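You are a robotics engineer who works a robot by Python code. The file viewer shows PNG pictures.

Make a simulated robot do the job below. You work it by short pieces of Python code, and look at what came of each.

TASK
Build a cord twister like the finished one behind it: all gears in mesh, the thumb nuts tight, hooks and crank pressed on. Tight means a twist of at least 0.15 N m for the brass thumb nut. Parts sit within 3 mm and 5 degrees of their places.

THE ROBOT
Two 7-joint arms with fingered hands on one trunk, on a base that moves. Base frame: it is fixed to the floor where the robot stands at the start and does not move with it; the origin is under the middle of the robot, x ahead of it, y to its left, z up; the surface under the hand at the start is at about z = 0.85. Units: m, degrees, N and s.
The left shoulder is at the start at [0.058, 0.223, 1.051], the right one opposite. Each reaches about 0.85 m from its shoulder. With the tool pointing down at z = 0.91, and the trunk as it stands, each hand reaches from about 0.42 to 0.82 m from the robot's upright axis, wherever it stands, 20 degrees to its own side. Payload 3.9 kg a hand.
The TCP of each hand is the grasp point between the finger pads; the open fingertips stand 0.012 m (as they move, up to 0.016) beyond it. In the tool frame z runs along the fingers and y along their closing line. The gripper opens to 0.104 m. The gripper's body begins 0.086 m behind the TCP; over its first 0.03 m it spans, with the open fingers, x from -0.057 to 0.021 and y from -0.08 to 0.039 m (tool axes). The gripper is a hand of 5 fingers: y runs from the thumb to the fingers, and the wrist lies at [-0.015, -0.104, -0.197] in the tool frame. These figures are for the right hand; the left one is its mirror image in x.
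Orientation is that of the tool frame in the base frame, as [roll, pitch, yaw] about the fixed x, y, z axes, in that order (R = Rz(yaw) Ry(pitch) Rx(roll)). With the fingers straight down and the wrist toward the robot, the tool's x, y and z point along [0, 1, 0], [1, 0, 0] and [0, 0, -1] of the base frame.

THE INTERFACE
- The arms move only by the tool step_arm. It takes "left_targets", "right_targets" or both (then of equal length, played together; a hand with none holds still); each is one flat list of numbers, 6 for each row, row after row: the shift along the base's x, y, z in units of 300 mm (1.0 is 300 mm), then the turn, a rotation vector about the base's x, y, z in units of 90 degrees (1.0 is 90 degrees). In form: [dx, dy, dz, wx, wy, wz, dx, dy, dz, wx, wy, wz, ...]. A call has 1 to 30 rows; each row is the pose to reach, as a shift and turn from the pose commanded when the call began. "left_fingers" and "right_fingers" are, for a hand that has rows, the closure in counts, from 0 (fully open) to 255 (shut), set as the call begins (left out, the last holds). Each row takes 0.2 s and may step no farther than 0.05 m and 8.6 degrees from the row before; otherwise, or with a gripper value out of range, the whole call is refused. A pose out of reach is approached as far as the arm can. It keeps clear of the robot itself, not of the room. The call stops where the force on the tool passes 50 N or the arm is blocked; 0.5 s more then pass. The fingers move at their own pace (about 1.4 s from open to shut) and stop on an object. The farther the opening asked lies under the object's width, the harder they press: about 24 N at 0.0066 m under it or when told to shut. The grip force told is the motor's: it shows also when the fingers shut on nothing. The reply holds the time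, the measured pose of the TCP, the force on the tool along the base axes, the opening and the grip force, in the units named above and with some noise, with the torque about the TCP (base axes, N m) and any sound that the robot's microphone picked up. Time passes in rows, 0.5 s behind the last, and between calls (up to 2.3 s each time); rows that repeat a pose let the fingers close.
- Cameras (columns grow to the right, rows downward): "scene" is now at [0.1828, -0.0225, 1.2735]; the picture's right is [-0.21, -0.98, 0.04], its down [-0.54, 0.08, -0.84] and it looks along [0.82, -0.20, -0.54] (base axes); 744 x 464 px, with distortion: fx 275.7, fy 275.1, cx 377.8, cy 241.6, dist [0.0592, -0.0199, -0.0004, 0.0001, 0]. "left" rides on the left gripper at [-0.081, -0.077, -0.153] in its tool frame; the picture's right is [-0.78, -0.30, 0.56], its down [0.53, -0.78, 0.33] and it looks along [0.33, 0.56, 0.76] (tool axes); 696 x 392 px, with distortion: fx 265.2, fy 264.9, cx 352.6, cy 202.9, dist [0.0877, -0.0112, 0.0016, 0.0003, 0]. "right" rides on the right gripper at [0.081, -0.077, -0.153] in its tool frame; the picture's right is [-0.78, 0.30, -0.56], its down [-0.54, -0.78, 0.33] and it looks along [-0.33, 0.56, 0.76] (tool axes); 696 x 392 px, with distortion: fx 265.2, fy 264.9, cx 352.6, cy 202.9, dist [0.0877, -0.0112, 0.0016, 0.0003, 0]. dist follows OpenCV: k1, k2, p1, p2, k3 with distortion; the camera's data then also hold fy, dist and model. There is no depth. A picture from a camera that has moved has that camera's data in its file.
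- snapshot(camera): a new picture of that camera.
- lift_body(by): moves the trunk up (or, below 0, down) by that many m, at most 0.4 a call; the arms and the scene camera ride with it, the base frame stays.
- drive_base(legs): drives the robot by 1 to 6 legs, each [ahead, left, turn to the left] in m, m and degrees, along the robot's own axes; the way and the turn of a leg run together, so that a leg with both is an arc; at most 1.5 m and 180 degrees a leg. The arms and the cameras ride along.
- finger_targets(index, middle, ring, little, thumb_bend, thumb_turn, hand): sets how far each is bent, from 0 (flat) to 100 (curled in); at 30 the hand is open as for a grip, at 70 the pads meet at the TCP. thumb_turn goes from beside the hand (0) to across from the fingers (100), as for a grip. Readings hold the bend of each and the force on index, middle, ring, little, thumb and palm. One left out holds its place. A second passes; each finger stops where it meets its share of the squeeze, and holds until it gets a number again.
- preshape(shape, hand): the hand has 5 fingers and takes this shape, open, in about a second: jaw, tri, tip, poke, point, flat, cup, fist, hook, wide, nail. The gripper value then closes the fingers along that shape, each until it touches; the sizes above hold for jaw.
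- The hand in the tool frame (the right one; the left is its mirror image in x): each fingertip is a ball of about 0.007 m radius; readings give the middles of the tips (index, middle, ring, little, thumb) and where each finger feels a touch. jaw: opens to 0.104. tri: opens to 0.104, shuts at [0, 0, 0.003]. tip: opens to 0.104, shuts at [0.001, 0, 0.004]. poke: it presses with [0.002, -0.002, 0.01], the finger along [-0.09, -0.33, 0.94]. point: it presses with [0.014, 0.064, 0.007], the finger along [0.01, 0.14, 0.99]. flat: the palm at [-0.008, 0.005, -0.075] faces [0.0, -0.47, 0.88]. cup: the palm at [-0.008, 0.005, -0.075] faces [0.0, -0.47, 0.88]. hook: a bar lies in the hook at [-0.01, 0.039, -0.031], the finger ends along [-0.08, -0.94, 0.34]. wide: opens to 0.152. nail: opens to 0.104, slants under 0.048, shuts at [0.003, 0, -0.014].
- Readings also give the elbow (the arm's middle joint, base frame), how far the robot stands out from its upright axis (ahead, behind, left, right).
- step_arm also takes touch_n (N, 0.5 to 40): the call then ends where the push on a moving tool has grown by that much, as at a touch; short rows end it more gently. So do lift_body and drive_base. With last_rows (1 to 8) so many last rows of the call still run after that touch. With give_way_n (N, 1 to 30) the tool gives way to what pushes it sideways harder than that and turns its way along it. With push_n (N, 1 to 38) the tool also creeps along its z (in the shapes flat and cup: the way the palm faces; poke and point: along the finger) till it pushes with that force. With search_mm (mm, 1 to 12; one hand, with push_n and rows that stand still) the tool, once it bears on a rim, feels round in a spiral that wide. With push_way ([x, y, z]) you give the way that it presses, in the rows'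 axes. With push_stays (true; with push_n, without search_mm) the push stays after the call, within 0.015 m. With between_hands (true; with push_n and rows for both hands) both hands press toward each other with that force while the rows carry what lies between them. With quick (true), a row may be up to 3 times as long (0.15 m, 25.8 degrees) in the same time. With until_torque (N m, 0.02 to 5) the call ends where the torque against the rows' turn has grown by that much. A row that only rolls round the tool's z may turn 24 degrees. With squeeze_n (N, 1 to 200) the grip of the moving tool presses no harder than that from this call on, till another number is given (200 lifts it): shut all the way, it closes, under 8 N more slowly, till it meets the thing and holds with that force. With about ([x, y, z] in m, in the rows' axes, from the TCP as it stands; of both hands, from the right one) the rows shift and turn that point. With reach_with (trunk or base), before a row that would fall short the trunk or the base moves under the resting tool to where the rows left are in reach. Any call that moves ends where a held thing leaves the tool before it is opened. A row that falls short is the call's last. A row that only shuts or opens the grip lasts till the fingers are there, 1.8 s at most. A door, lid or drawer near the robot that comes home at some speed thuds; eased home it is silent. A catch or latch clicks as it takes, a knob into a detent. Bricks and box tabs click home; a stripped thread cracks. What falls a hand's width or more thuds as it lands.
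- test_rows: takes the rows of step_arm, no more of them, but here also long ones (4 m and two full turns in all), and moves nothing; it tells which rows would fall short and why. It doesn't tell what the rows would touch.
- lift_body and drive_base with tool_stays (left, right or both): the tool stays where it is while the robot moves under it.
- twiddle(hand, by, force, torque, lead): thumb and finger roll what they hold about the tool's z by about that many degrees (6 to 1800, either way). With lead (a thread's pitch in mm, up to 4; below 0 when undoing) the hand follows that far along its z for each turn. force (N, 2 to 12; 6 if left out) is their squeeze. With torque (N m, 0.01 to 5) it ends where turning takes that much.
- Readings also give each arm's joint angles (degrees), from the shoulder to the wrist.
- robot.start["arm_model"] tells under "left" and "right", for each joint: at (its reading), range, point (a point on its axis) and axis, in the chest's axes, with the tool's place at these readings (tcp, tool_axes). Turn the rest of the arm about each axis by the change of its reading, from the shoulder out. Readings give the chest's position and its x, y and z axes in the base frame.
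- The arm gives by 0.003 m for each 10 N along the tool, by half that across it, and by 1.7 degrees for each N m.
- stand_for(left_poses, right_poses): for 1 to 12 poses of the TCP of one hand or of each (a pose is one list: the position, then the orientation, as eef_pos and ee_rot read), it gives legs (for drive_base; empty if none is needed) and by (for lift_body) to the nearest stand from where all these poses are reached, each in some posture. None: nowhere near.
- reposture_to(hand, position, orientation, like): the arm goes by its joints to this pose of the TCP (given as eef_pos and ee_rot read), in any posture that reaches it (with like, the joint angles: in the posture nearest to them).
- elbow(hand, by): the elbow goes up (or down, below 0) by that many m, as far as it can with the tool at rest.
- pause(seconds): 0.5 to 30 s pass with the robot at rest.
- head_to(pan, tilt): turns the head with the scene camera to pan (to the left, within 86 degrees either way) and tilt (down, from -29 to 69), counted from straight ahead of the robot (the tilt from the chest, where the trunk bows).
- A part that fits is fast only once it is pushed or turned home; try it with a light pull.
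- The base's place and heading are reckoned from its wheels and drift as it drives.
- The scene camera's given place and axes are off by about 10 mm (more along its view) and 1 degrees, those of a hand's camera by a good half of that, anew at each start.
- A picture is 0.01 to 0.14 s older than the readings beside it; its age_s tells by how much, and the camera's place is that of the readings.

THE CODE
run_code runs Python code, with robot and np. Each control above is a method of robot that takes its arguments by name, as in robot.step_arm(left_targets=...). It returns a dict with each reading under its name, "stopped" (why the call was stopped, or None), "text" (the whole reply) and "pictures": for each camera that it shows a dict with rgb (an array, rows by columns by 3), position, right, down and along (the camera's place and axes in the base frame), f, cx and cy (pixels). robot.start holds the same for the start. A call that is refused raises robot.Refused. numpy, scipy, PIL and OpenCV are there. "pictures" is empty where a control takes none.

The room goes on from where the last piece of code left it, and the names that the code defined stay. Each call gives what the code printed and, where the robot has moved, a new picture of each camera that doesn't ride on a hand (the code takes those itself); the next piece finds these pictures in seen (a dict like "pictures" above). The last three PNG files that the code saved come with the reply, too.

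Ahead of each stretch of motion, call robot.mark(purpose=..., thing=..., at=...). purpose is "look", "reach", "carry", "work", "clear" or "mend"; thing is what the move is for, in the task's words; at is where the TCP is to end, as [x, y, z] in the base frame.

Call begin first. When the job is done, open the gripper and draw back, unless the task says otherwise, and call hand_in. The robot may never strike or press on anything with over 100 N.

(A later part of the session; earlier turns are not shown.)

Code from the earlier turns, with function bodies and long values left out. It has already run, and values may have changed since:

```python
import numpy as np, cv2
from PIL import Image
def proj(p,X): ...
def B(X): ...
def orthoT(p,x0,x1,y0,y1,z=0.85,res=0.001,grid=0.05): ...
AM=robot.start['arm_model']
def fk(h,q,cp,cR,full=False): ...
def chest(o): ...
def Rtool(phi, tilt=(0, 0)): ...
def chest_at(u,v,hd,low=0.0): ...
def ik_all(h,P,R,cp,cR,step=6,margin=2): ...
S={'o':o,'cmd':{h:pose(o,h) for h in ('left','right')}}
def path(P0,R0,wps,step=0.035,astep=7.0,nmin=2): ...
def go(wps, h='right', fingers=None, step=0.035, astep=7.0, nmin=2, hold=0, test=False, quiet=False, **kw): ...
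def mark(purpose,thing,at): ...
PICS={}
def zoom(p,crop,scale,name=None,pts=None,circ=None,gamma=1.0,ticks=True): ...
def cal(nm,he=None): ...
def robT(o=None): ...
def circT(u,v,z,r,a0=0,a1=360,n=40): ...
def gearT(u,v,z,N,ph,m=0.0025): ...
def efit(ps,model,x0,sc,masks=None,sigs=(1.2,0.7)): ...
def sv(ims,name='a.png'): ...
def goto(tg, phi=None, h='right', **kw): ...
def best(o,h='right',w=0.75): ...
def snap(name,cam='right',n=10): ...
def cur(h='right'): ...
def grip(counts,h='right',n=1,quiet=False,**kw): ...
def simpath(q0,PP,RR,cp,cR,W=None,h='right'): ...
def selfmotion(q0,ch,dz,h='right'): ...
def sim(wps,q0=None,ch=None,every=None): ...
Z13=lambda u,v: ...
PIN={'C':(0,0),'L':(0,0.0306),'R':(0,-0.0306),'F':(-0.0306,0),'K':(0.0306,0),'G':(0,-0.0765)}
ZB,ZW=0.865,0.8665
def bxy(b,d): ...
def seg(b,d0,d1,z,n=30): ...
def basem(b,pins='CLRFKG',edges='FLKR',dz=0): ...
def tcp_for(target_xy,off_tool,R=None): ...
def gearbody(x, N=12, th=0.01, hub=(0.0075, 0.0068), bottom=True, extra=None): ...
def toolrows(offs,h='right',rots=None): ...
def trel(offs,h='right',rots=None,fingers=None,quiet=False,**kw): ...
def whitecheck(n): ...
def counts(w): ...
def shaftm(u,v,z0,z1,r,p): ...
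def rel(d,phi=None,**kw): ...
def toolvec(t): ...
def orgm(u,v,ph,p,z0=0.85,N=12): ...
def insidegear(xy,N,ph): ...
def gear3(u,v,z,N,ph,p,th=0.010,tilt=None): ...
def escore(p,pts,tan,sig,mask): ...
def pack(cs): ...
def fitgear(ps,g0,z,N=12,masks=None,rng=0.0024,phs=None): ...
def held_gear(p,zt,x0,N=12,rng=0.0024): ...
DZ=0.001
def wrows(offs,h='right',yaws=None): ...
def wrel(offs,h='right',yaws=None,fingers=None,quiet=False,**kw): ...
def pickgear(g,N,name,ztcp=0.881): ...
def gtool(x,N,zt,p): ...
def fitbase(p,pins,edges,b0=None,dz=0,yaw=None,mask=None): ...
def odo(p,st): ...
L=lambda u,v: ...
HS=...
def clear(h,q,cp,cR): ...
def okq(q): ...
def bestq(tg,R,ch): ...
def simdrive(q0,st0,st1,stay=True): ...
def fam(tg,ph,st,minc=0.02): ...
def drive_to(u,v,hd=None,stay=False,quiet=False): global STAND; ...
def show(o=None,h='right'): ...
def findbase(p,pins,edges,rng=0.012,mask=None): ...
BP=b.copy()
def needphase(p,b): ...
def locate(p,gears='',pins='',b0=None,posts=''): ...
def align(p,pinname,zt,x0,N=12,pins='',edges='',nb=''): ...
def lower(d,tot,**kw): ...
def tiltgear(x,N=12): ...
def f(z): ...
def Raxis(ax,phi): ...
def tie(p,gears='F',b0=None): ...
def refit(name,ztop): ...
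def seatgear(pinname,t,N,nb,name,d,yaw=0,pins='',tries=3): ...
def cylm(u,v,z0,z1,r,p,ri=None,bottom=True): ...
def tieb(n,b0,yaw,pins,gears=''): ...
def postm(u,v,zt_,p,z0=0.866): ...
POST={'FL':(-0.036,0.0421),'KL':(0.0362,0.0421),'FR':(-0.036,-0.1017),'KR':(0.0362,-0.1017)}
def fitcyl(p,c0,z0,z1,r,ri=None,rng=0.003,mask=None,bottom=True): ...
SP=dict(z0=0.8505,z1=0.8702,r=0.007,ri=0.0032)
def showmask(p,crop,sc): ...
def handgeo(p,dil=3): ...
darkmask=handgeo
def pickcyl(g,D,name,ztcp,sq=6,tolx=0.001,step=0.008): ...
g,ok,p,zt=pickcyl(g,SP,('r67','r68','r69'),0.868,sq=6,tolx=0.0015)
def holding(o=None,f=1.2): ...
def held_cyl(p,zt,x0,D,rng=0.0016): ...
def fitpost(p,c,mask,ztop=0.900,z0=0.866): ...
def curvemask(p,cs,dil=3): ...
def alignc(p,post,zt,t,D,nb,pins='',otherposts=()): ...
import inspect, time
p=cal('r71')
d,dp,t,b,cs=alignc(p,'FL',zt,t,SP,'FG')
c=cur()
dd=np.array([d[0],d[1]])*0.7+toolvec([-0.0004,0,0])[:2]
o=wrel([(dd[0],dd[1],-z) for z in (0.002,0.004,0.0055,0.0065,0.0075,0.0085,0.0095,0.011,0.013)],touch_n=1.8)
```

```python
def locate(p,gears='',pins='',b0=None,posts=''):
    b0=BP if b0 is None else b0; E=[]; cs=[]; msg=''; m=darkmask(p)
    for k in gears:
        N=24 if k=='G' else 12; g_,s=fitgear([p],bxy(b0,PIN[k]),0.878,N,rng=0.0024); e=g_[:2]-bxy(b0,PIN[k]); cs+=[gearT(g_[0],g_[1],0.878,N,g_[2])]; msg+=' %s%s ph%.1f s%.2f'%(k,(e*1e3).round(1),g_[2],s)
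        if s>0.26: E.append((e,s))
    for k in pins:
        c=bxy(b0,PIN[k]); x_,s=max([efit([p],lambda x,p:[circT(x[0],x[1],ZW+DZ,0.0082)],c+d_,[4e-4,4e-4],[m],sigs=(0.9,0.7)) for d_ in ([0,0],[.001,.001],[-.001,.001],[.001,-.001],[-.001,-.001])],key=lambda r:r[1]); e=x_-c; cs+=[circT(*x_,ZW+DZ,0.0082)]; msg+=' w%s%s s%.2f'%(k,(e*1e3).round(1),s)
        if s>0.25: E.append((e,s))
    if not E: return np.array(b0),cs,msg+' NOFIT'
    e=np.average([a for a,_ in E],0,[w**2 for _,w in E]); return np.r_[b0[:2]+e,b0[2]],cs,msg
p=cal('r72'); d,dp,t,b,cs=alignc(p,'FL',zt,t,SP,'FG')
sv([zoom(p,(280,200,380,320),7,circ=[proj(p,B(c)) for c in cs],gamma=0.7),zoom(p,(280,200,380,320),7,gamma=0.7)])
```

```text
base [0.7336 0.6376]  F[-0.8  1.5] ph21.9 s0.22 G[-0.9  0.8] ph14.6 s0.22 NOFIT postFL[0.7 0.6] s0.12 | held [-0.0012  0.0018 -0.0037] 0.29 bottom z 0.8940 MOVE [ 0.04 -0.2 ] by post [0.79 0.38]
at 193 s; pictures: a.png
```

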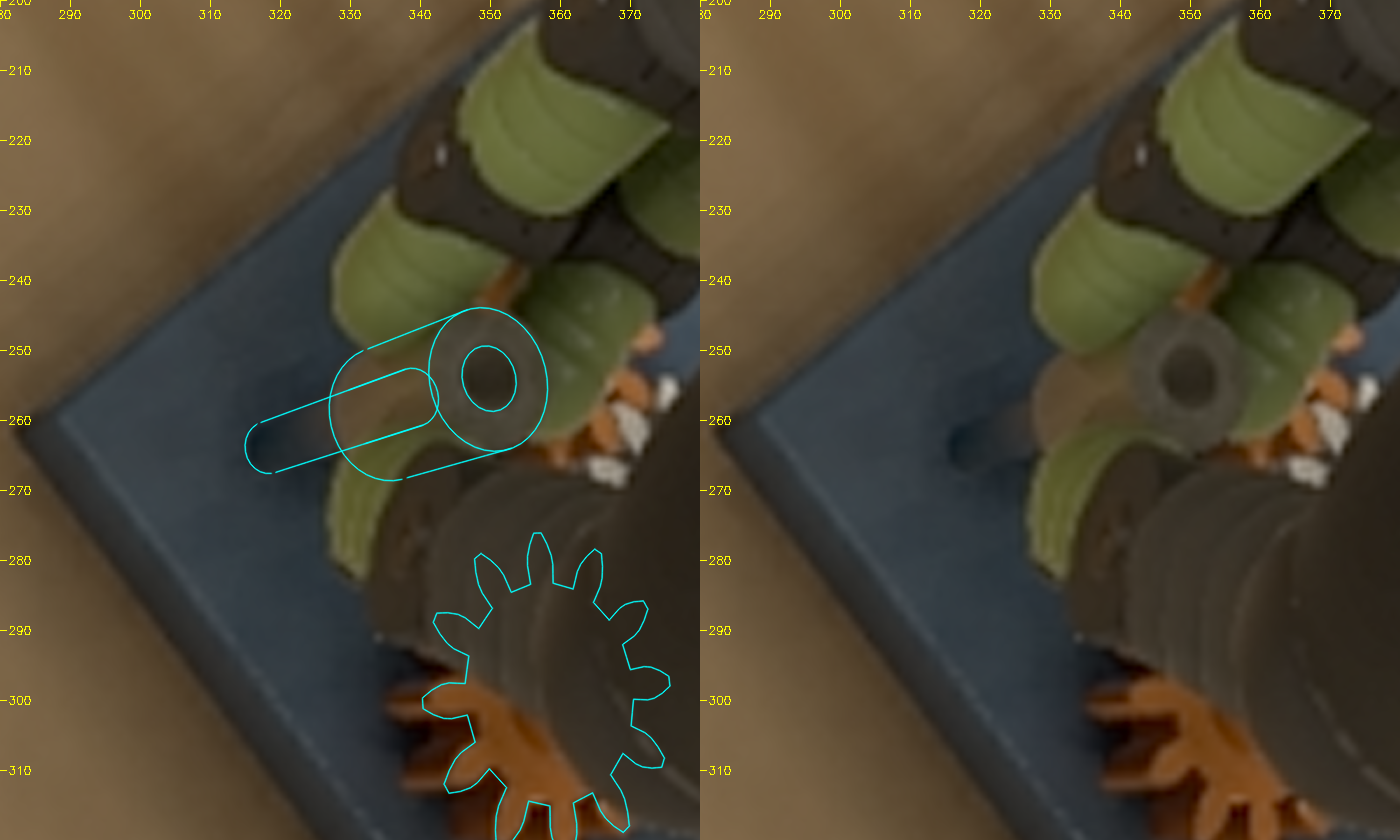

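```python
dz=cur()[2]-0.8915
o=wrel([(0,0,-dz*a) for a in (0.25,0.5,0.75,0.92,1.0)],touch_n=3); print(o.get('right_touch'))
if not o['stopped']:
    c=cur(); mark('clear','spacer',(c[0],c[1],0.93))
    o=grip(counts(0.022)); print(o['right_fingertips'])
    p=snap('r73'); cs=cylm(*bxy(BP,POST['FL']),0.866,0.886,0.007,p,0.0032)
    sv([zoom(p,(280,200,380,320),7,circ=[proj(p,B(c)) for c in cs],gamma=0.7),zoom(p,(280,200,380,320),7,gamma=0.7)])
```

```text
pos [0.6959 0.6802 0.8919] read [-0.4  1.5 -0.8] cmd [-0.4  0.2 -2.3] phi 25.1 z [-0.003  0.003] F [-0.4 -0.   0.1] M [-0.01  0.   -0.01] open 0.0042 ff [3.0, 2.6, 0.0, 0.0, 5.5, 0.1]
  q [54, 85, -82, 98, -140, 50, -96] clr 0.064 fore elb [0.565 0.357 1.232] t 194.7
[[0.005, 0.0055, 0.004], [-0.0058, 0.0055, 0.0029], None, None, [-0.0004, -0.0057, 0.0035]]
pos [0.6961 0.6803 0.8919] read [-0.2  1.7 -0.4] cmd [-0.6  0.1 -2.3] phi 25.1 z [-0.003  0.003] F [0.6 0.  0.7] M [-0.05  0.03 -0.01] open 0.0198 ff [0.0, 0.0, 0.0, 0.0, 0.0, 0.0]
  q [54, 85, -82, 98, -140, 50, -96] clr 0.064 fore elb [0.565 0.357 1.232] t 196.5
[[0.0086, 0.018, 0.0037], [-0.0093, 0.018, 0.0042], [-0.0254, -0.006, -0.0564], [-0.0357, -0.0079, -0.0619], [0.0001, -0.0193, 0.0037]]
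at 196 s; pictures: scene, a.png
```

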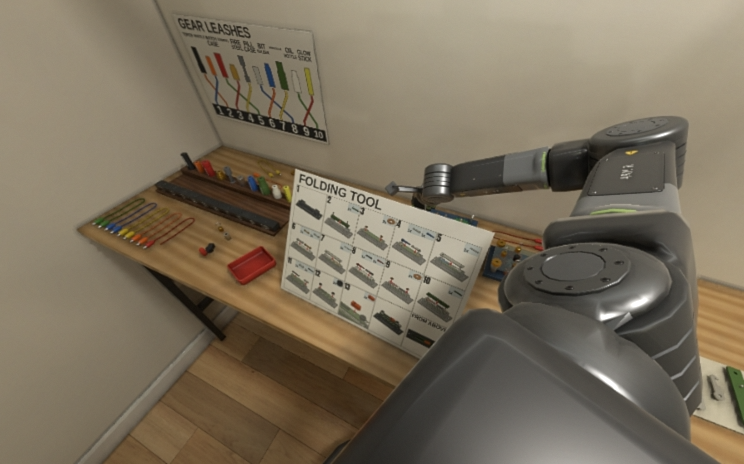

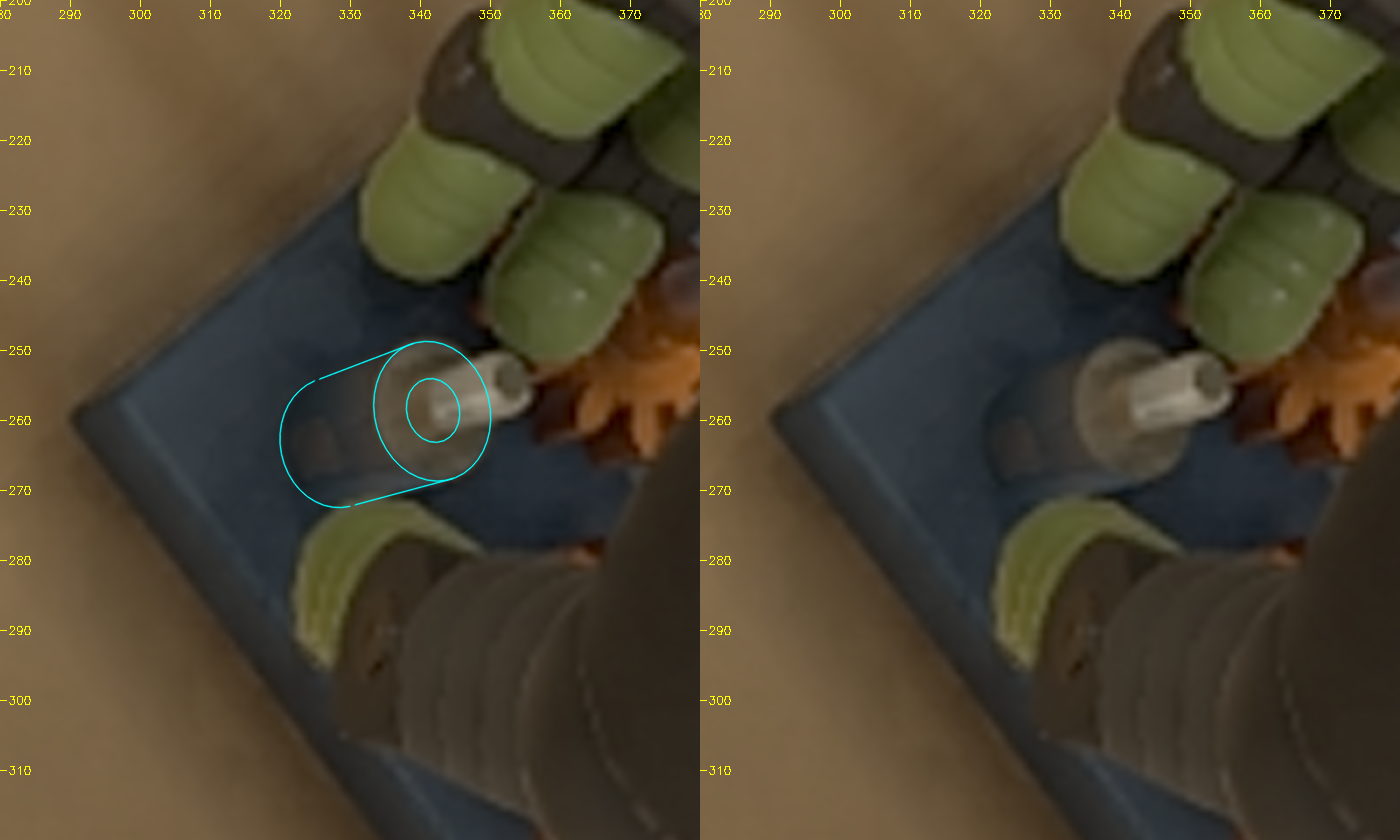

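```python
c=cur()
for nm,g in dict(S2=(0.617,1.0),S4=(0.556,0.982),or4=(0.739,1.13),N3=(0.704,1.013)).items():
    for phi in (30,50,70,90):
        print(nm,phi,end=' '); sim([((c[0],c[1],0.94),25),((g[0],g[1],0.94),phi),((g[0],g[1],0.868),phi)])
```

```text
S2 30   end [  68.   26.  -77.   36. -138.   54. -115.] elbow [0.461 0.652 1.147] worst (-0.048, 'fore') err 0.000 margin j5 25 min|q6| 51 maxdq 5
S2 50   end [  66.   31.  -77.   40. -128.   44. -139.] elbow [0.483 0.629 1.147] worst (-0.034, 'fore') err 0.000 margin j5 25 min|q6| 44 maxdq 5
S2 70   end [  77.   34. -107.   38.  -84.   29. -171.] elbow [0.496 0.631 1.186] worst (-0.001, 'fore') err 0.007 margin j7 1 min|q6| 29 maxdq 20
S2 90   end [  77.   42.  -97.   57. -101.   33. -172.] elbow [0.525 0.593 1.197] worst (-0.021, 'cam') err 0.051 margin j7 0 min|q6| 33 maxdq 20
S4 30   end [  65.   32.  -79.   58. -144.   65. -101.] elbow [0.484 0.623 1.14 ] worst (-0.049, 'fore') err 0.000 margin j5 20 min|q6| 51 maxdq 4
S4 50   end [  64.   37.  -79.   62. -138.   52. -121.] elbow [0.503 0.599 1.143] worst (-0.047, 'fore') err 0.000 margin j5 25 min|q6| 51 maxdq 4
S4 70   end [  64.   40.  -78.   60. -122.   41. -151.] elbow [0.512 0.588 1.146] worst (-0.022, 'cam') err 0.000 margin j7 21 min|q6| 41 maxdq 4
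S4 90   end [  73.   43.  -96.   62. -102.   30. -171.] elbow [0.525 0.585 1.18 ] worst (-0.021, 'cam') err 0.016 margin j7 1 min|q6| 30 maxdq 19
or4 30   end [  68.   21.  -52.   17. -149.   39. -136.] elbow [0.442 0.673 1.155] worst (-0.035, 'fore') err 0.124 margin j4 15 min|q6| 39 maxdq 21
or4 50   end [  72.   25.  -83.   21. -115.   30. -152.] elbow [0.46  0.661 1.164] worst (-0.024, 'fore') err 0.122 margin j4 19 min|q6| 30 maxdq 18
or4 70   end [  73.   28.  -93.   26. -101.   25. -168.] elbow [0.472 0.653 1.17 ] worst (-0.017, 'fore') err 0.126 margin j7 4 min|q6| 25 maxdq 29
or4 90   end [  70.   33.  -85.   38. -113.   25. -173.] elbow [0.49  0.629 1.162] worst (-0.016, 'fore') err 0.141 margin j7 -1 min|q6| 25 maxdq 10
N3 30   end [  66.   20.  -37.   15. -163.   45. -138.] elbow [0.439 0.671 1.145] worst (-0.045, 'fore') err 0.029 margin j5 1 min|q6| 45 maxdq 24
N3 50   end [  71.   26.  -87.   17. -102.   34. -162.] elbow [0.464 0.656 1.161] worst (-0.023, 'fore') err 0.028 margin j7 10 min|q6| 33 maxdq 20
N3 70   end [  69.   37.  -84.   37. -106.   32. -170.] elbow [0.503 0.611 1.161] worst (-0.011, 'upper') err 0.047 margin j7 2 min|q6| 32 maxdq 10
N3 90   end [  68.   43.  -87.   51. -113.   27. -170.] elbow [0.523 0.58  1.164] worst (-0.002, 'upper') err 0.074 margin j7 2 min|q6| 27 maxdq 10
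at 196 s; pictures: none, as the robot has not moved
```

```python
def bestclr(st,pos,phis,mg=6):
    ch=chest_at(*st); out=(-9,None,None,None)
    for phi in phis:
        for q in ik_all('right',B(pos),Rtool(phi),*ch,step=8,margin=mg):
            if q[5]<12 or q[2]>0 or q[4]>0: continue
            c,el=clear('right',q,*ch); m=min(c[k] for k in('upper','fore','cam','hand'))
            if m>out[0]: out=(m,phi,q,el)
    return out
TG=dict(K=((0.764,0.638,0.895),(3,)),KR=((0.771,0.536,0.892),(3,)),KL=((0.769,0.68,0.892),(3,)),FR=((0.699,0.535,0.892),(0,25)),S2=((0.617,1.0,0.868),(30,60,90)),S4=((0.556,0.982,0.868),(60,90,120)),or4=((0.739,1.13,0.881),(10,25,40)),N3=((0.704,1.013,0.862),(20,50)),N4=((0.777,1.19,0.862),(3,)),S3=((0.428,1.16,0.868),(30,60,90)),H3=((0.72,1.065,0.868),(20,50)))
for st in [(0.03,0.5,70),(0.03,0.6,70),(0.03,0.7,70),(0.03,0.78,70),(0.03,0.85,70),(0.03,0.92,70),(0.03,0.7,85),(0.03,0.8,85)]:
    print(st,' '.join('%s %.3f'%(k,max(bestclr(st,*v)[0],-0.099)) for k,v in TG.items()))
```

```text
(0.03, 0.5, 70) K 0.105 KR 0.064 KL 0.090 FR 0.045 S2 -0.008 S4 -0.004 or4 -0.099 N3 -0.099 N4 -0.099 S3 -0.099 H3 -0.099
(0.03, 0.6, 70) K 0.105 KR 0.064 KL 0.106 FR 0.045 S2 0.048 S4 0.036 or4 -0.099 N3 0.039 N4 -0.099 S3 0.049 H3 -0.099
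(0.03, 0.7, 70) K 0.100 KR 0.064 KL 0.104 FR 0.041 S2 0.048 S4 0.036 or4 0.018 N3 0.064 N4 -0.099 S3 0.049 H3 0.060
(0.03, 0.78, 70) K 0.089 KR 0.062 KL 0.096 FR 0.028 S2 0.048 S4 0.036 or4 0.067 N3 0.064 N4 -0.099 S3 0.049 H3 0.062
(0.03, 0.85, 70) K 0.064 KR -0.099 KL 0.083 FR 0.020 S2 0.048 S4 0.036 or4 0.068 N3 0.063 N4 0.042 S3 0.049 H3 0.062
(0.03, 0.92, 70) K 0.048 KR 0.051 KL 0.057 FR 0.010 S2 0.048 S4 0.036 or4 0.068 N3 0.064 N4 0.069 S3 0.049 H3 0.062
(0.03, 0.7, 85) K 0.095 KR 0.064 KL 0.102 FR -0.099 S2 0.048 S4 0.036 or4 0.065 N3 0.064 N4 -0.099 S3 0.049 H3 0.062
(0.03, 0.8, 85) K 0.073 KR -0.099 KL 0.083 FR -0.099 S2 0.048 S4 0.036 or4 0.068 N3 0.064 N4 0.051 S3 0.049 H3 0.062
at 196 s; pictures: none, as the robot has not moved
```

```python
st=(0.03,0.78,70)
for k in ('K','KR','FR','S2','S4','or4','S3'):
    pos,phis=TG[k]
    for phi in phis:
        print(k,phi); fam(pos,phi,st,0.02)
print(AM['right']['range'])
```

```text
K 3
     [ -5. 113. -78.  94. 159.  17.   2.] up 0.159 fore 0.100 [0.538 0.62  1.369]
     [  39.  113. -101.   94. -154.   18.  -63.] up 0.149 fore 0.089 [0.509 0.539 1.343]
     [  52.  115. -108.   94. -145.   21.  -79.] up 0.140 fore 0.082 [0.497 0.517 1.327]
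     [  64.  117. -113.   94. -138.   25.  -91.] up 0.127 fore 0.073 [0.485 0.497 1.308]
     [  75.  119. -117.   94. -135.   29. -101.] up 0.110 fore 0.062 [0.472 0.48  1.286]
     [  85.  122. -120.   94. -133.   33. -109.] up 0.089 fore 0.048 [0.46  0.467 1.262]
     [  94.  125. -122.   94. -132.   38. -116.] up 0.068 fore 0.031 [0.447 0.457 1.236]
KR 3
     [ -7. 109. -93.  83. 113.  25.  51.] up 0.146 fore 0.105 [0.543 0.615 1.347]
     [   8.  110. -102.   83.  113.   20.   46.] up 0.150 fore 0.103 [0.533 0.59  1.351]
     [  22.  111. -108.   83.  114.   15.   38.] up 0.151 fore 0.099 [0.521 0.565 1.35 ]
     [  34.  113. -114.   83.  119.   10.   27.] up 0.151 fore 0.095 [0.509 0.542 1.346]
     [  46.  115. -118.   83.  141.    5.   -0.] up 0.149 fore 0.089 [0.495 0.519 1.339]
     [  56.  118. -121.   83. -158.    4.  -68.] up 0.144 fore 0.082 [0.482 0.499 1.328]
     [  64.  121. -122.   83. -124.    8. -108.] up 0.136 fore 0.073 [0.467 0.48  1.314]
     [  73.  123. -123.   83. -115.   13. -123.] up 0.123 fore 0.062 [0.453 0.464 1.298]
     [  80.  126. -123.   83. -113.   18. -131.] up 0.110 fore 0.050 [0.439 0.451 1.278]
     [  87.  129. -122.   83. -113.   23. -137.] up 0.098 fore 0.037 [0.426 0.441 1.257]
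     [  94.  132. -121.   83. -114.   28. -142.] up 0.085 fore 0.023 [0.414 0.434 1.234]
FR 0
     [-10. 113. -96. 100. 131.  35.  34.] up 0.159 fore 0.056 [0.539 0.623 1.369]
     [   5.  114. -104.  100.  133.   30.   26.] up 0.165 fore 0.054 [0.526 0.595 1.375]
     [  18.  116. -110.  100.  137.   25.   17.] up 0.168 fore 0.052 [0.512 0.567 1.377]
     [  30.  118. -115.  100.  143.   21.    4.] up 0.171 fore 0.049 [0.496 0.539 1.375]
     [  40.  121. -119.  100.  154.   18.  -12.] up 0.172 fore 0.045 [0.478 0.513 1.369]
     [  66.  131. -124.  100. -157.   17.  -78.] up 0.158 fore 0.028 [0.423 0.448 1.328]
FR 25
     [  -9.  110. -102.   92.  104.   47.   40.] up 0.148 fore 0.070 [0.542 0.615 1.351]
     [   6.  111. -111.   92.  100.   41.   38.] up 0.155 fore 0.068 [0.53  0.589 1.359]
     [  19.  114. -117.   92.   95.   35.   37.] up 0.160 fore 0.065 [0.516 0.564 1.364]
     [  31.  116. -122.   92.   91.   29.   36.] up 0.164 fore 0.062 [0.5   0.539 1.365]
     [  41.  119. -125.   92.   85.   23.   37.] up 0.166 fore 0.058 [0.483 0.515 1.362]
     [  49.  123. -126.   92.   77.   17.   39.] up 0.166 fore 0.053 [0.466 0.492 1.355]
     [  57.  126. -127.   92.   63.   12.   48.] up 0.164 fore 0.048 [0.448 0.471 1.345]
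     [  65.  129. -127.   92.   34.    7.   72.] up 0.159 fore 0.042 [0.429 0.453 1.331]
     [  71.  132. -126.   92.  -23.    6.  124.] up 0.151 fore 0.035 [0.411 0.437 1.314]
     [  78.  136. -125.   92.  -59.   10.  155.] up 0.144 fore 0.027 [0.394 0.424 1.294]
S2 30
S2 60
     [  85.   83. -121.  101. -141.   28. -115.] up 0.071 fore 0.028 [0.566 0.657 1.243]
     [  35.   83.  -67.  101. -137.   33. -125.] up 0.049 fore 0.027 [0.56  0.64  1.216]
     [   6.   79.  -32.  101. -136.   37. -133.] up 0.025 fore 0.023 [0.552 0.626 1.188]
S2 90
     [  92.   82. -129.   91.  -68.   18.  150.] up 0.075 fore 0.063 [0.567 0.663 1.248]
     [ 51.  83. -83.  91. -78.  23. 155.] up 0.056 fore 0.058 [0.563 0.647 1.224]
     [ 16.  81. -42.  91. -85.  29. 157.] up 0.034 fore 0.048 [0.556 0.634 1.198]
S4 60
S4 90
S4 120
     [  96.   81. -134.   93.  -43.   30.  104.] up 0.078 fore 0.058 [0.568 0.666 1.252]
     [ 59.  83. -91.  93. -55.  35. 112.] up 0.059 fore 0.054 [0.564 0.65  1.228]
     [ 20.  81. -47.  93. -64.  40. 117.] up 0.037 fore 0.046 [0.557 0.636 1.202]
or4 10
     [  93.   42. -145.   54. -100.   41.  -88.] up 0.080 fore 0.061 [0.527 0.878 1.256]
     [  90.   45. -136.   54. -106.   45.  -89.] up 0.070 fore 0.055 [0.533 0.867 1.244]
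     [  86.   47. -126.   54. -112.   48.  -91.] up 0.059 fore 0.049 [0.537 0.856 1.231]
     [  82.   49. -115.   54. -118.   52.  -93.] up 0.046 fore 0.042 [0.54  0.846 1.217]
     [  77.   50. -104.   54. -124.   55.  -95.] up 0.033 fore 0.036 [0.541 0.838 1.202]
or4 25
     [  91.   48. -137.   57. -107.   34. -101.] up 0.075 fore 0.060 [0.543 0.847 1.25 ]
     [  87.   51. -126.   57. -112.   38. -104.] up 0.064 fore 0.056 [0.547 0.835 1.236]
     [  82.   53. -115.   57. -117.   42. -106.] up 0.051 fore 0.051 [0.55  0.825 1.221]
     [  76.   54. -104.   57. -122.   45. -109.] up 0.037 fore 0.046 [0.55  0.816 1.204]
     [  70.   54.  -91.   57. -127.   48. -112.] up 0.022 fore 0.037 [0.549 0.808 1.187]
or4 40
     [  91.   52. -136.   57.  -99.   25. -123.] up 0.074 fore 0.067 [0.549 0.83  1.248]
     [  86.   54. -125.   57. -105.   29. -125.] up 0.063 fore 0.063 [0.553 0.819 1.234]
     [  81.   56. -113.   57. -110.   32. -127.] up 0.050 fore 0.059 [0.555 0.808 1.219]
     [  74.   57. -101.   57. -114.   36. -130.] up 0.036 fore 0.051 [0.555 0.8   1.203]
     [  68.   57.  -88.   57. -119.   40. -133.] up 0.022 fore 0.041 [0.553 0.793 1.186]
S3 30
     [  17.    0.   -7.   99.  156.   89. -139.] up 0.044 fore 0.054 [0.282 0.821 0.951]
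     [  17.   -5.   -1.   99.  152.   86. -144.] up 0.071 fore 0.076 [0.252 0.83  0.952]
     [  98.   29. -141.   99. -130.   62.  -48.] up 0.112 fore 0.091 [0.481 0.938 1.286]
     [  94.   33. -133.   99. -133.   67.  -52.] up 0.088 fore 0.069 [0.496 0.922 1.263]
     [  88.   37. -124.   99. -136.   71.  -57.] up 0.062 fore 0.046 [0.508 0.906 1.238]
     [  81.   40. -115.   99. -139.   76.  -62.] up 0.037 fore 0.022 [0.515 0.891 1.212]
S3 60
     [  99.   38. -142.  103. -147.   45.  -68.] up 0.107 fore 0.052 [0.515 0.895 1.285]
     [  94.   43. -133.  103. -147.   49.  -75.] up 0.085 fore 0.033 [0.527 0.877 1.261]
S3 90
[[-66.0, 170.0], [-23.0, 147.0], [-147.0, 147.0], [2.0, 144.0], [-164.0, 164.0], [-115.0, 115.0], [-172.0, 172.0]]
at 196 s; pictures: none, as the robot has not moved
```

```python
LIM=np.array(AM['right']['range'])
def simq(wps,q0,ch,step=0.03):
    P0,R0=fk('right',q0,*ch); u_,_,v_=np.linalg.svd(R0); R0=u_@v_
    W=[(B(w[0]),w[1] if isinstance(w[1],np.ndarray) else Rtool(w[1])) for w in wps]
    PP,RR=path(P0,R0,W,step,5); Q=simpath(q0,PP,RR,*ch); worst=(9,''); err=0
    for P,q in zip(PP,Q):
        c,el=clear('right',q,*ch); c={k:c[k] for k in('upper','fore','cam','hand')}; worst=min(worst,(min(c.values()),min(c,key=c.get))); err=max(err,np.linalg.norm(fk('right',q,*ch)[0]-P))
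    mg=np.minimum(Q-LIM[:,0],LIM[:,1]-Q).min(0)
    return Q[-1],dict(c=worst[0],w=worst[1],err=round(err,3),j=int(mg.argmin()+1),mg=int(mg.min()),q6=int(np.abs(Q[:,5]).min()),dq=int(np.abs(np.diff(np.vstack([q0,Q]),axis=0)).max()))
def fm(m): return '%.3f%s e%.3f j%d:%d q6:%d dq%d'%(m['c'],m['w'][0],m['err'],m['j'],m['mg'],m['q6'],m['dq'])
def qdrive(q0,st0,st1):
    ch0=chest_at(*st0); P,R=fk('right',q0,*ch0); u_,_,v_=np.linalg.svd(R); R=u_@v_; q=np.array(q0,float)
    for a in np.linspace(0,1,15)[1:]: q=simpath(q,[P],[R],*chest_at(*(np.array(st0)*(1-a)+np.array(st1)*a)))[-1]
    return q
st0=tuple(robT()); c=cur(); qh,_=simq([((c[0],c[1],0.94),25)],S['o']['right_joint angles'],chest(S['o']))
t0=time.time()
for st in [(0.03,0.62,70),(0.03,0.68,70),(0.03,0.74,70),(0.03,0.68,80),(0.03,0.74,60)]:
    ch=chest_at(*st); q1=qdrive(qh,st0,st)
    for dz in (0,0.04,0.08):
        q=selfmotion(q1,ch,dz) if dz else q1; print(st,dz,q.round(0),clear('right',q,*ch)[1])
        for nm,phi in (('S2',60),('or4',30),('H3',40)):
            g=TG[nm][0]; qa,m=simq([((g[0],g[1],0.94),phi),(g,phi)],q,ch); print('    ',nm,fm(m),end=';')
        print()
        for nm,phi in (('KR',3),('K',3),('FR',10)):
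            g=TG[nm][0]; qa,m=simq([((g[0],g[1],0.94),phi),(g,phi)],q,ch); print('    ',nm,fm(m),end=';')
        print()
print(time.time()-t0)
```

```text
(0.03, 0.62, 70) 0 [  53.  107.  -87.  112. -138.   40.  -98.] [0.521 0.386 1.307]
     S2 0.004c e0.000 j5:26 q6:41 dq5;     or4 -0.025f e0.041 j4:9 q6:40 dq17;     H3 -0.024u e0.000 j4:21 q6:40 dq5;
     KR 0.064h e0.000 j5:24 q6:28 dq4;     K 0.076f e0.000 j5:27 q6:40 dq3;     FR 0.043h e0.000 j5:9 q6:30 dq5;
(0.03, 0.62, 70) 0.04 [  24.  110.  -66.  112. -142.   34.  -85.] [0.528 0.417 1.347]
     S2 -0.043u e0.000 j5:23 q6:36 dq6;     or4 -0.028f e0.041 j5:5 q6:37 dq16;     H3 -0.039f e0.000 j7:16 q6:36 dq7;
     KR 0.064h e0.000 j5:17 q6:19 dq4;     K 0.079f e0.000 j5:23 q6:32 dq3;     FR 0.043h e0.000 j5:1 q6:24 dq7;
(0.03, 0.62, 70) 0.08 [  -1.  116.  -51.  112. -152.   27.  -65.] [0.532 0.464 1.386]
     S2 0.004c e0.043 j1:0 q6:9 dq14;     or4 0.057f e0.110 j1:-9 q6:23 dq15;     H3 0.058f e0.085 j1:-5 q6:14 dq14;
     KR 0.064h e0.000 j5:6 q6:15 dq6;     K 0.081f e0.000 j5:13 q6:24 dq4;     FR 0.043h e0.000 j5:1 q6:23 dq10;
(0.03, 0.68, 70) 0 [  52.  115.  -92.  113. -141.   31.  -97.] [0.496 0.418 1.332]
     S2 0.004c e0.000 j5:23 q6:33 dq4;     or4 -0.022f e0.006 j4:12 q6:34 dq9;     H3 -0.009u e0.000 j5:24 q6:33 dq5;
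     KR 0.064h e0.000 j5:23 q6:17 dq5;     K 0.074f e0.000 j5:25 q6:30 dq4;     FR 0.039f e0.000 j5:10 q6:21 dq5;
(0.03, 0.68, 70) 0.04 [  28.  116.  -79.  113. -152.   25.  -77.] [0.508 0.456 1.372]
     S2 -0.024u e0.000 j5:14 q6:27 dq7;     or4 -0.029u e0.006 j4:12 q6:27 dq9;     H3 -0.050u e0.000 j5:16 q6:27 dq8;
     KR 0.064h e0.000 j5:10 q6:12 dq5;     K 0.078f e0.000 j5:14 q6:23 dq4;     FR 0.043h e0.000 j5:1 q6:17 dq8;
(0.03, 0.68, 70) 0.08 [  13.  118.  -71.  113. -163.   22.  -60.] [0.514 0.487 1.394]
     S2 0.004c e0.024 j1:1 q6:13 dq20;     or4 0.065f e0.082 j1:-6 q6:18 dq18;     H3 0.063f e0.065 j1:-2 q6:13 dq14;
     KR 0.064h e0.000 j5:0 q6:10 dq6;     K 0.080f e0.000 j5:2 q6:19 dq4;     FR 0.043h e0.000 j5:0 q6:17 dq10;
(0.03, 0.74, 70) 0 [  52.  122.  -99.  112. -144.   22.  -97.] [0.47  0.456 1.352]
     S2 0.004c e0.000 j5:20 q6:24 dq4;     or4 -0.012u e0.000 j5:21 q6:24 dq5;     H3 0.006u e0.000 j5:21 q6:24 dq4;
     KR 0.064h e0.000 j5:21 q6:6 dq7;     K 0.072f e0.000 j5:22 q6:21 dq5;     FR 0.031f e0.000 j5:13 q6:11 dq6;
(0.03, 0.74, 70) 0.04 [  34.  121.  -91.  112. -163.   17.  -70.] [0.486 0.492 1.385]
     S2 -0.002u e0.000 j5:2 q6:19 dq7;     or4 -0.055u e0.000 j5:3 q6:19 dq10;     H3 -0.056u e0.000 j5:3 q6:19 dq9;
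     KR 0.064h e0.000 j5:0 q6:4 dq6;     K 0.076f e0.000 j5:2 q6:15 dq4;     FR 0.035f e0.000 j5:0 q6:9 dq7;
(0.03, 0.74, 70) 0.08 [  34.  121.  -91.  112. -163.   17.  -70.] [0.486 0.492 1.385]
     S2 -0.002u e0.000 j5:2 q6:19 dq7;     or4 -0.055u e0.000 j5:3 q6:19 dq10;     H3 -0.056u e0.000 j5:3 q6:19 dq9;
     KR 0.064h e0.000 j5:0 q6:4 dq6;     K 0.076f e0.000 j5:2 q6:15 dq4;     FR 0.035f e0.000 j5:0 q6:9 dq7;
(0.03, 0.68, 80) 0 [  55.  128. -105.  115. -149.   24.  -88.] [0.491 0.451 1.36 ]
     S2 0.004c e0.000 j5:15 q6:26 dq4;     or4 -0.008u e0.000 j5:16 q6:26 dq5;     H3 0.017u e0.000 j5:16 q6:26 dq5;
     KR 0.064h e0.000 j5:15 q6:10 dq6;     K 0.076f e0.000 j5:16 q6:23 dq5;     FR 0.036f e0.000 j2:6 q6:14 dq5;
(0.03, 0.68, 80) 0.04 [  42.  126. -100.  115. -164.   21.  -67.] [0.503 0.484 1.387]
     S2 0.004c e0.000 j5:2 q6:22 dq6;     or4 -0.039u e0.000 j5:3 q6:22 dq8;     H3 -0.021u e0.000 j5:3 q6:22 dq8;
     KR 0.064h e0.000 j5:0 q6:8 dq6;     K 0.078f e0.000 j5:2 q6:18 dq4;     FR 0.039f e0.000 j5:0 q6:13 dq6;
(0.03, 0.68, 80) 0.08 [  42.  126. -100.  115. -164.   21.  -67.] [0.503 0.484 1.387]
     S2 0.004c e0.000 j5:2 q6:22 dq6;     or4 -0.039u e0.000 j5:3 q6:22 dq8;     H3 -0.021u e0.000 j5:3 q6:22 dq8;
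     KR 0.064h e0.000 j5:0 q6:8 dq6;     K 0.078f e0.000 j5:2 q6:18 dq4;     FR 0.039f e0.000 j5:0 q6:13 dq6;
(0.03, 0.74, 60) 0 [  51.  109.  -87.  110. -134.   30. -110.] [0.467 0.419 1.315]
     S2 0.004c e0.000 j5:28 q6:33 dq4;     or4 -0.023f e0.000 j4:7 q6:33 dq8;     H3 -0.018u e0.000 j5:30 q6:33 dq5;
     KR 0.064h e0.000 j5:32 q6:17 dq5;     K 0.066f e0.000 j5:28 q6:30 dq4;     FR 0.032f e0.000 j5:17 q6:18 dq6;
(0.03, 0.74, 60) 0.04 [  24.  111.  -69.  110. -143.   23.  -92.] [0.481 0.451 1.355]
     S2 -0.048u e0.000 j7:21 q6:26 dq6;     or4 -0.041u e0.000 j4:8 q6:26 dq8;     H3 -0.058u e0.000 j5:22 q6:26 dq8;
     KR 0.064h e0.000 j5:21 q6:8 dq5;     K 0.074f e0.000 j5:23 q6:22 dq4;     FR 0.038f e0.000 j5:3 q6:13 dq7;
(0.03, 0.74, 60) 0.08 [  -0.  117.  -55.  110. -164.   18.  -62.] [0.494 0.497 1.39 ]
     S2 0.004c e0.045 j5:2 q6:11 dq10;     or4 0.066f e0.083 j1:-6 q6:15 dq12;     H3 0.061f e0.069 j1:-2 q6:12 dq12;
     KR 0.064h e0.000 j5:0 q6:6 dq5;     K 0.077f e0.000 j5:2 q6:15 dq4;     FR 0.039f e0.000 j5:0 q6:12 dq11;
8.185129880905151
at 196 s; pictures: none, as the robot has not moved
```

```python
for st in [(0.03,0.66,70),(0.03,0.72,70),(0.03,0.66,80),(0.03,0.72,80)]:
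    ch=chest_at(*st); q1=qdrive(qh,st0,st)
    for dz in (-0.03,-0.06,-0.09):
        q=selfmotion(q1,ch,dz) if dz else q1; print(st,dz,q.round(0),clear('right',q,*ch)[1])
        for nm,phi in (('S2',35),('or4',30),('H3',30),('S3',50)):
            g=TG[nm][0]; via=[((0.68,0.92,0.95),30)]+([((0.58,1.12,1.0),phi)] if nm=='S3' else []); qa,m=simq(via+[((g[0],g[1],0.94 if nm!='S3' else 0.98),phi),(g,phi)],q,ch); print('    ',nm,fm(m),end=';')
        print()
        for nm,phi in (('KR',3),('K',3),('KL',3),('FR',10)):
            g=TG[nm][0]; qa,m=simq([((g[0],g[1],0.94),phi),(g,phi)],q,ch); print('    ',nm,fm(m),end=';')
        print()
```

```text
(0.03, 0.66, 70) -0.03 [  69.  113. -101.  113. -137.   39. -106.] [0.497 0.388 1.295]
     S2 -0.008f e0.000 j5:23 q6:40 dq4;     or4 -0.025f e0.017 j4:12 q6:41 dq22;     H3 0.004u e0.000 j5:26 q6:41 dq10;     S3 -0.010u e0.000 j5:23 q6:40 dq5;
     KR 0.064h e0.000 j2:26 q6:28 dq5;     K 0.070f e0.000 j5:26 q6:38 dq4;     KL 0.071f e0.000 j5:27 q6:39 dq4;     FR 0.037f e0.000 j5:16 q6:29 dq5;
(0.03, 0.66, 70) -0.06 [  84.  115. -110.  113. -135.   44. -113.] [0.488 0.374 1.264]
     S2 -0.008f e0.000 j5:25 q6:45 dq5;     or4 -0.024f e0.017 j4:12 q6:42 dq22;     H3 0.021u e0.000 j5:27 q6:40 dq10;     S3 0.017f e0.000 j5:28 q6:45 dq5;
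     KR 0.059f e0.000 j2:24 q6:34 dq5;     K 0.061f e0.000 j5:26 q6:43 dq4;     KL 0.062f e0.000 j5:26 q6:44 dq4;     FR 0.031f e0.000 j2:14 q6:35 dq5;
(0.03, 0.66, 70) -0.09 [  96.  117. -116.  113. -135.   48. -120.] [0.478 0.366 1.234]
     S2 -0.008f e0.000 j3:25 q6:48 dq5;     or4 -0.023f e0.017 j4:12 q6:42 dq30;     H3 0.027f e0.000 j3:25 q6:37 dq10;     S3 0.032f e0.000 j3:25 q6:49 dq5;
     KR 0.045f e0.000 j2:21 q6:40 dq5;     K 0.047f e0.000 j3:20 q6:48 dq5;     KL 0.049f e0.000 j3:18 q6:49 dq4;     FR 0.026f e0.000 j2:11 q6:41 dq5;
(0.03, 0.72, 70) -0.03 [  66.  121. -103.  113. -136.   30. -110.] [0.467 0.42  1.316]
     S2 -0.008f e0.000 j5:19 q6:32 dq4;     or4 0.002u e0.000 j5:26 q6:32 dq10;     H3 0.022u e0.000 j5:26 q6:32 dq8;     S3 -0.020f e0.000 j5:18 q6:32 dq5;
     KR 0.064h e0.000 j2:22 q6:16 dq5;     K 0.067f e0.000 j5:26 q6:29 dq4;     KL 0.067f e0.000 j5:26 q6:31 dq4;     FR 0.027f e0.000 j2:12 q6:18 dq5;
(0.03, 0.72, 70) -0.06 [  78.  123. -109.  113. -132.   35. -119.] [0.456 0.405 1.286]
     S2 -0.008f e0.000 j5:20 q6:36 dq4;     or4 0.015u e0.000 j2:25 q6:37 dq10;     H3 0.038u e0.000 j2:25 q6:37 dq8;     S3 -0.003f e0.000 j5:21 q6:36 dq5;
     KR 0.057f e0.000 j2:20 q6:24 dq5;     K 0.058f e0.000 j2:24 q6:35 dq5;     KL 0.059f e0.000 j2:25 q6:36 dq4;     FR 0.020f e0.000 j2:10 q6:24 dq4;
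(0.03, 0.72, 70) -0.09 [  88.  125. -112.  113. -131.   40. -126.] [0.445 0.395 1.256]
     S2 -0.008f e0.000 j5:20 q6:41 dq5;     or4 0.024f e0.000 j2:23 q6:38 dq10;     H3 0.040c e0.000 j2:23 q6:38 dq8;     S3 0.012f e0.000 j2:24 q6:41 dq5;
     KR 0.045f e0.000 j2:17 q6:31 dq4;     K 0.043f e0.000 j2:22 q6:40 dq5;     KL 0.047f e0.000 j3:22 q6:41 dq5;     FR 0.013f e0.000 j2:7 q6:31 dq4;
(0.03, 0.66, 80) -0.03 [  67.  127. -107.  115. -141.   32. -101.] [0.489 0.415 1.326]
     S2 -0.008f e0.000 j5:20 q6:33 dq4;     or4 -0.002u e0.000 j2:21 q6:34 dq10;     H3 0.028u e0.000 j2:21 q6:34 dq8;     S3 -0.015f e0.000 j5:20 q6:33 dq4;
     KR 0.064h e0.000 j2:15 q6:18 dq5;     K 0.073f e0.000 j2:19 q6:31 dq5;     KL 0.073f e0.000 j2:20 q6:32 dq4;     FR 0.033f e0.000 j2:5 q6:21 dq5;
(0.03, 0.66, 80) -0.06 [  77.  130. -110.  115. -137.   36. -110.] [0.479 0.398 1.296]
     S2 -0.008f e0.000 j2:20 q6:37 dq4;     or4 0.008u e0.000 j2:19 q6:38 dq10;     H3 0.040c e0.000 j2:19 q6:38 dq8;     S3 0.001f e0.000 j2:19 q6:38 dq5;
     KR 0.064h e0.000 j2:12 q6:24 dq4;     K 0.066f e0.000 j2:17 q6:36 dq5;     KL 0.067f e0.000 j2:18 q6:37 dq5;     FR 0.028f e0.000 j2:2 q6:26 dq4;
(0.03, 0.66, 80) -0.09 [  86.  132. -112.  115. -134.   41. -118.] [0.468 0.385 1.266]
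     S2 -0.008f e0.000 j2:18 q6:42 dq5;     or4 0.015u e0.000 j2:17 q6:38 dq10;     H3 0.040c e0.000 j2:17 q6:38 dq8;     S3 0.014f e0.000 j2:17 q6:42 dq5;
     KR 0.054f e0.000 j2:9 q6:31 dq4;     K 0.052f e0.000 j2:15 q6:41 dq5;     KL 0.057f e0.000 j2:16 q6:42 dq5;     FR 0.025f e0.000 j2:1 q6:28 dq5;
(0.03, 0.72, 80) -0.03 [  67.  135. -112.  114. -139.   23. -108.] [0.457 0.448 1.337]
     S2 -0.008f e0.000 j2:14 q6:25 dq4;     or4 0.031u e0.000 j2:13 q6:26 dq8;     H3 0.040c e0.000 j2:13 q6:26 dq7;     S3 -0.020f e0.000 j2:14 q6:25 dq5;
     KR 0.064h e0.000 j2:11 q6:6 dq6;     K 0.068f e0.000 j2:12 q6:23 dq5;     KL 0.069f e0.000 j2:13 q6:24 dq5;     FR 0.025f e0.000 j2:1 q6:10 dq5;
(0.03, 0.72, 80) -0.06 [  76.  138. -113.  114. -132.   29. -120.] [0.443 0.429 1.306]
     S2 -0.008f e0.000 j2:11 q6:30 dq4;     or4 0.040c e0.000 j2:10 q6:31 dq8;     H3 0.040c e0.000 j2:10 q6:31 dq7;     S3 -0.003f e0.000 j2:11 q6:31 dq5;
     KR 0.059f e0.000 j2:8 q6:12 dq5;     K 0.053f e0.000 j2:10 q6:28 dq4;     KL 0.060f e0.000 j2:10 q6:30 dq5;     FR 0.023f e0.000 j2:1 q6:12 dq6;
(0.03, 0.72, 80) -0.09 [  84.  140. -113.  114. -129.   34. -129.] [0.431 0.417 1.277]
     S2 -0.008f e0.000 j2:9 q6:36 dq5;     or4 0.040c e0.000 j2:8 q6:36 dq8;     H3 0.040c e0.000 j2:8 q6:36 dq7;     S3 0.011f e0.000 j2:9 q6:36 dq6;
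     KR 0.045f e0.000 j2:5 q6:23 dq5;     K 0.035f e0.000 j2:7 q6:34 dq4;     KL 0.041f e0.000 j2:8 q6:35 dq5;     FR 0.023f e0.000 j2:1 q6:11 dq9;
at 196 s; pictures: none, as the robot has not moved
```

```python
def scan(pos,sts,phis,q1r=(55,105)):
    for st in sts:
        ch=chest_at(*st); row=[]
        for phi in phis:
            out=(-9,'',None)
            for q in ik_all('right',B(pos),Rtool(phi),*ch,step=8,margin=8):
                if q[5]<12 or q[2]>0 or q[4]>0 or not q1r[0]<q[0]<q1r[1]: continue
                c,el=clear('right',q,*ch); c={k:c[k] for k in('upper','fore','cam','hand')}; m=min(c.values())
                if m>out[0]: out=(m,min(c,key=c.get)[0],q)
            row.append('%4d:%s'%(phi,'   --    ' if out[2] is None else '%3d%s q%3d'%(out[0]*1e3,out[1],out[2][0])))
        print(st,' '.join(row))
sts=[(0.03,v,h) for v,h in ((0.72,80),(0.85,70),(1.0,70),(1.1,70),(0.9,85))]
for nm in ('S2','S4','S3'):
    print(nm); scan(TG[nm][0],sts,(-60,-40,-20,0,20,40,60,75,90))
```

```text
S2
(0.03, 0.72, 80)  -60: 27h q 93  -40: 15f q 92  -20: -6f q 88    0:-18f q 92   20:-10f q 62   40:  7f q 85   60:   --       75:   --       90:   --    
(0.03, 0.85, 70)  -60: 27h q 97  -40: 21f q 94  -20: -6f q 84    0:-21f q 83   20:   --       40:   --       60:   --       75: 40c q 65   90: 48c q 91
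(0.03, 1.0, 70)  -60:   --      -40:   --      -20:-10f q 75    0:   --       20:   --       40:-25f q 89   60: -3f q 84   75: 20f q 76   90: 44f q 64
(0.03, 1.1, 70)  -60: 27h q 78  -40: 26f q 63  -20:   --        0:   --       20:-46f q 95   40:-33f q 78   60:-17f q 81   75: 17f q 66   90: 35f q 65
(0.03, 0.9, 85)  -60: 27h q102  -40: 31f q 55  -20:  4f q 67    0:-14f q 60   20:   --       40:-24f q100   60: 13f q 80   75:  3f q 99   90: 48c q 66
S4
(0.03, 0.72, 80)  -60: 17f q 95  -40: -3f q 93  -20:-29f q 87    0:-37f q 90   20:-46f q 91   40:-37f q 76   60:   --       75:-11c q 91   90:   --    
(0.03, 0.85, 70)  -60: 25f q 97  -40: -2f q 93  -20:-32f q 82    0:-39f q 80   20:   --       40:   --       60:   --       75:-11c q 87   90:   --    
(0.03, 1.0, 70)  -60:  9f q 87  -40: -7f q 70  -20:-22f q 82    0:   --       20:   --       40:   --       60:-45f q 83   75:-32f q 86   90: -4c q 67
(0.03, 1.1, 70)  -60: 23f q 68  -40: 19f q 57  -20:   --        0:   --       20:   --       40:   --       60:   --       75:-32f q 71   90: -4f q 62
(0.03, 0.9, 85)  -60: 24f q 62  -40:  8f q 56  -20:-16f q 66    0:   --       20:   --       40:   --       60:-45f q 93   75:   --       90: -4c q 84
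S3
(0.03, 0.72, 80)  -60: 60h q 87  -40: 61h q 90  -20: 59h q 91    0: 56h q 91   20: 52h q 94   40: 47h q 96   60: 41f q 96   75: 23f q 95   90: 12f q 93
(0.03, 0.85, 70)  -60: 60h q 94  -40: 61h q 94  -20: 59h q 93    0: 56h q 95   20: 52h q 92   40: 47h q 92   60: 27f q 91   75:  9f q 88   90: 16f q 94
(0.03, 1.0, 70)  -60: 60h q 91  -40: 61h q 94  -20: 59h q 89    0: 56h q 82   20:   --       40:   --       60:   --       75:   --       90:   --    
(0.03, 1.1, 70)  -60: 60h q 87  -40: 61h q 80  -20: 59h q 82    0:   --       20:   --       40:   --       60:   --       75:   --       90:   --    
(0.03, 0.9, 85)  -60: 60h q 92  -40: 61h q 96  -20: 59h q 92    0: 56h q 84   20: 52h q 84   40:   --       60:   --       75:   --       90:   --
at 196 s; pictures: none, as the robot has not moved
```

```python
for k,p in PICS.items():
    try:
        q=cal(k) if p.get('cam','right')=='right' and k.startswith('r') else p
        uv=proj(q,B([0.617,0.997,0.86]))[0]; d=np.linalg.norm(q['position']-B([0.617,0.997,0.86]))
        if 0<uv[0]<696 and 0<uv[1]<392: print(k,uv.round(0),round(d,2),end=' | ')
    except Exception as e: pass
print(HS)
```

```text
s3 [108. 258.] 1.05 | r2 [212.  73.] 0.87 | l40 [639.  24.] 0.81 | s40 [258. 212.] 0.97 | r67 [274.   6.] 0.34 | [((0, 0.02, 0.003), 0.009), ((0, -0.02, 0.003), 0.009), ((0, 0.03, -0.03), 0.012), ((0, -0.033, -0.02), 0.012), ((0, -0.035, -0.05), 0.02), ((-0.01, 0.022, -0.05), 0.016), ((-0.04, 0.018, -0.055), 0.018), ((0.005, 0.022, -0.08), 0.02), ((-0.04, 0.015, -0.085), 0.02)]
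at 196 s; pictures: none, as the robot has not moved
```

```python
print([k for k in PICS])
a=orthoT(cal('r48'),0.5,0.84,0.7,1.25,0.855,0.0006); Image.fromarray(a).save('a.png')
Image.fromarray(cv2.resize(cal('r67')['rgb'],None,fx=2,fy=2,interpolation=cv2.INTER_CUBIC)).save('b.png')
p=PICS['s40']; zoom(p,(150,140,350,300),6,'c.png')
```

```text
['r3', 's3', 'r0', 'r1', 'r2', 'r4', 'r5', 'r6', 'r7', 'r8', 'r9', 'r10', 'r11', 'r12', 'r13', 'r14', 'r15', 'r16', 'r17', 'r18', 'r19', 'r20', 'r21', 'r22', 'r23', 'r24', 'r25', 'r26', 'r27', 'r28', 'r29', 'r30', 'r31', 'r32', 'r33', 'r34', 'r35', 'r36a', 'r36b', 'r37', 'r38', 'r39', 'l40', 's40', 'r41', 'r42', 'r43', 'r44', 'r45', 'r46a', 'r46b', 'r47', 'r48', 'r49', 'r50', 'r51', 'r52a', 'r52b', 'r52c', 'r53', 'r54', 'r55', 'r56', 'r57', 'r58', 'r59', 'r60', 'r610a', 'r610c', 'r611a', 'r611c', 'r62', 'r63', 'r64', 'r65', 'r66', 'r67', 'r68', 'r69', 'r70', 'r71', 'r72', 'r73']
at 196 s; pictures: a.png, b.png, c.png
```

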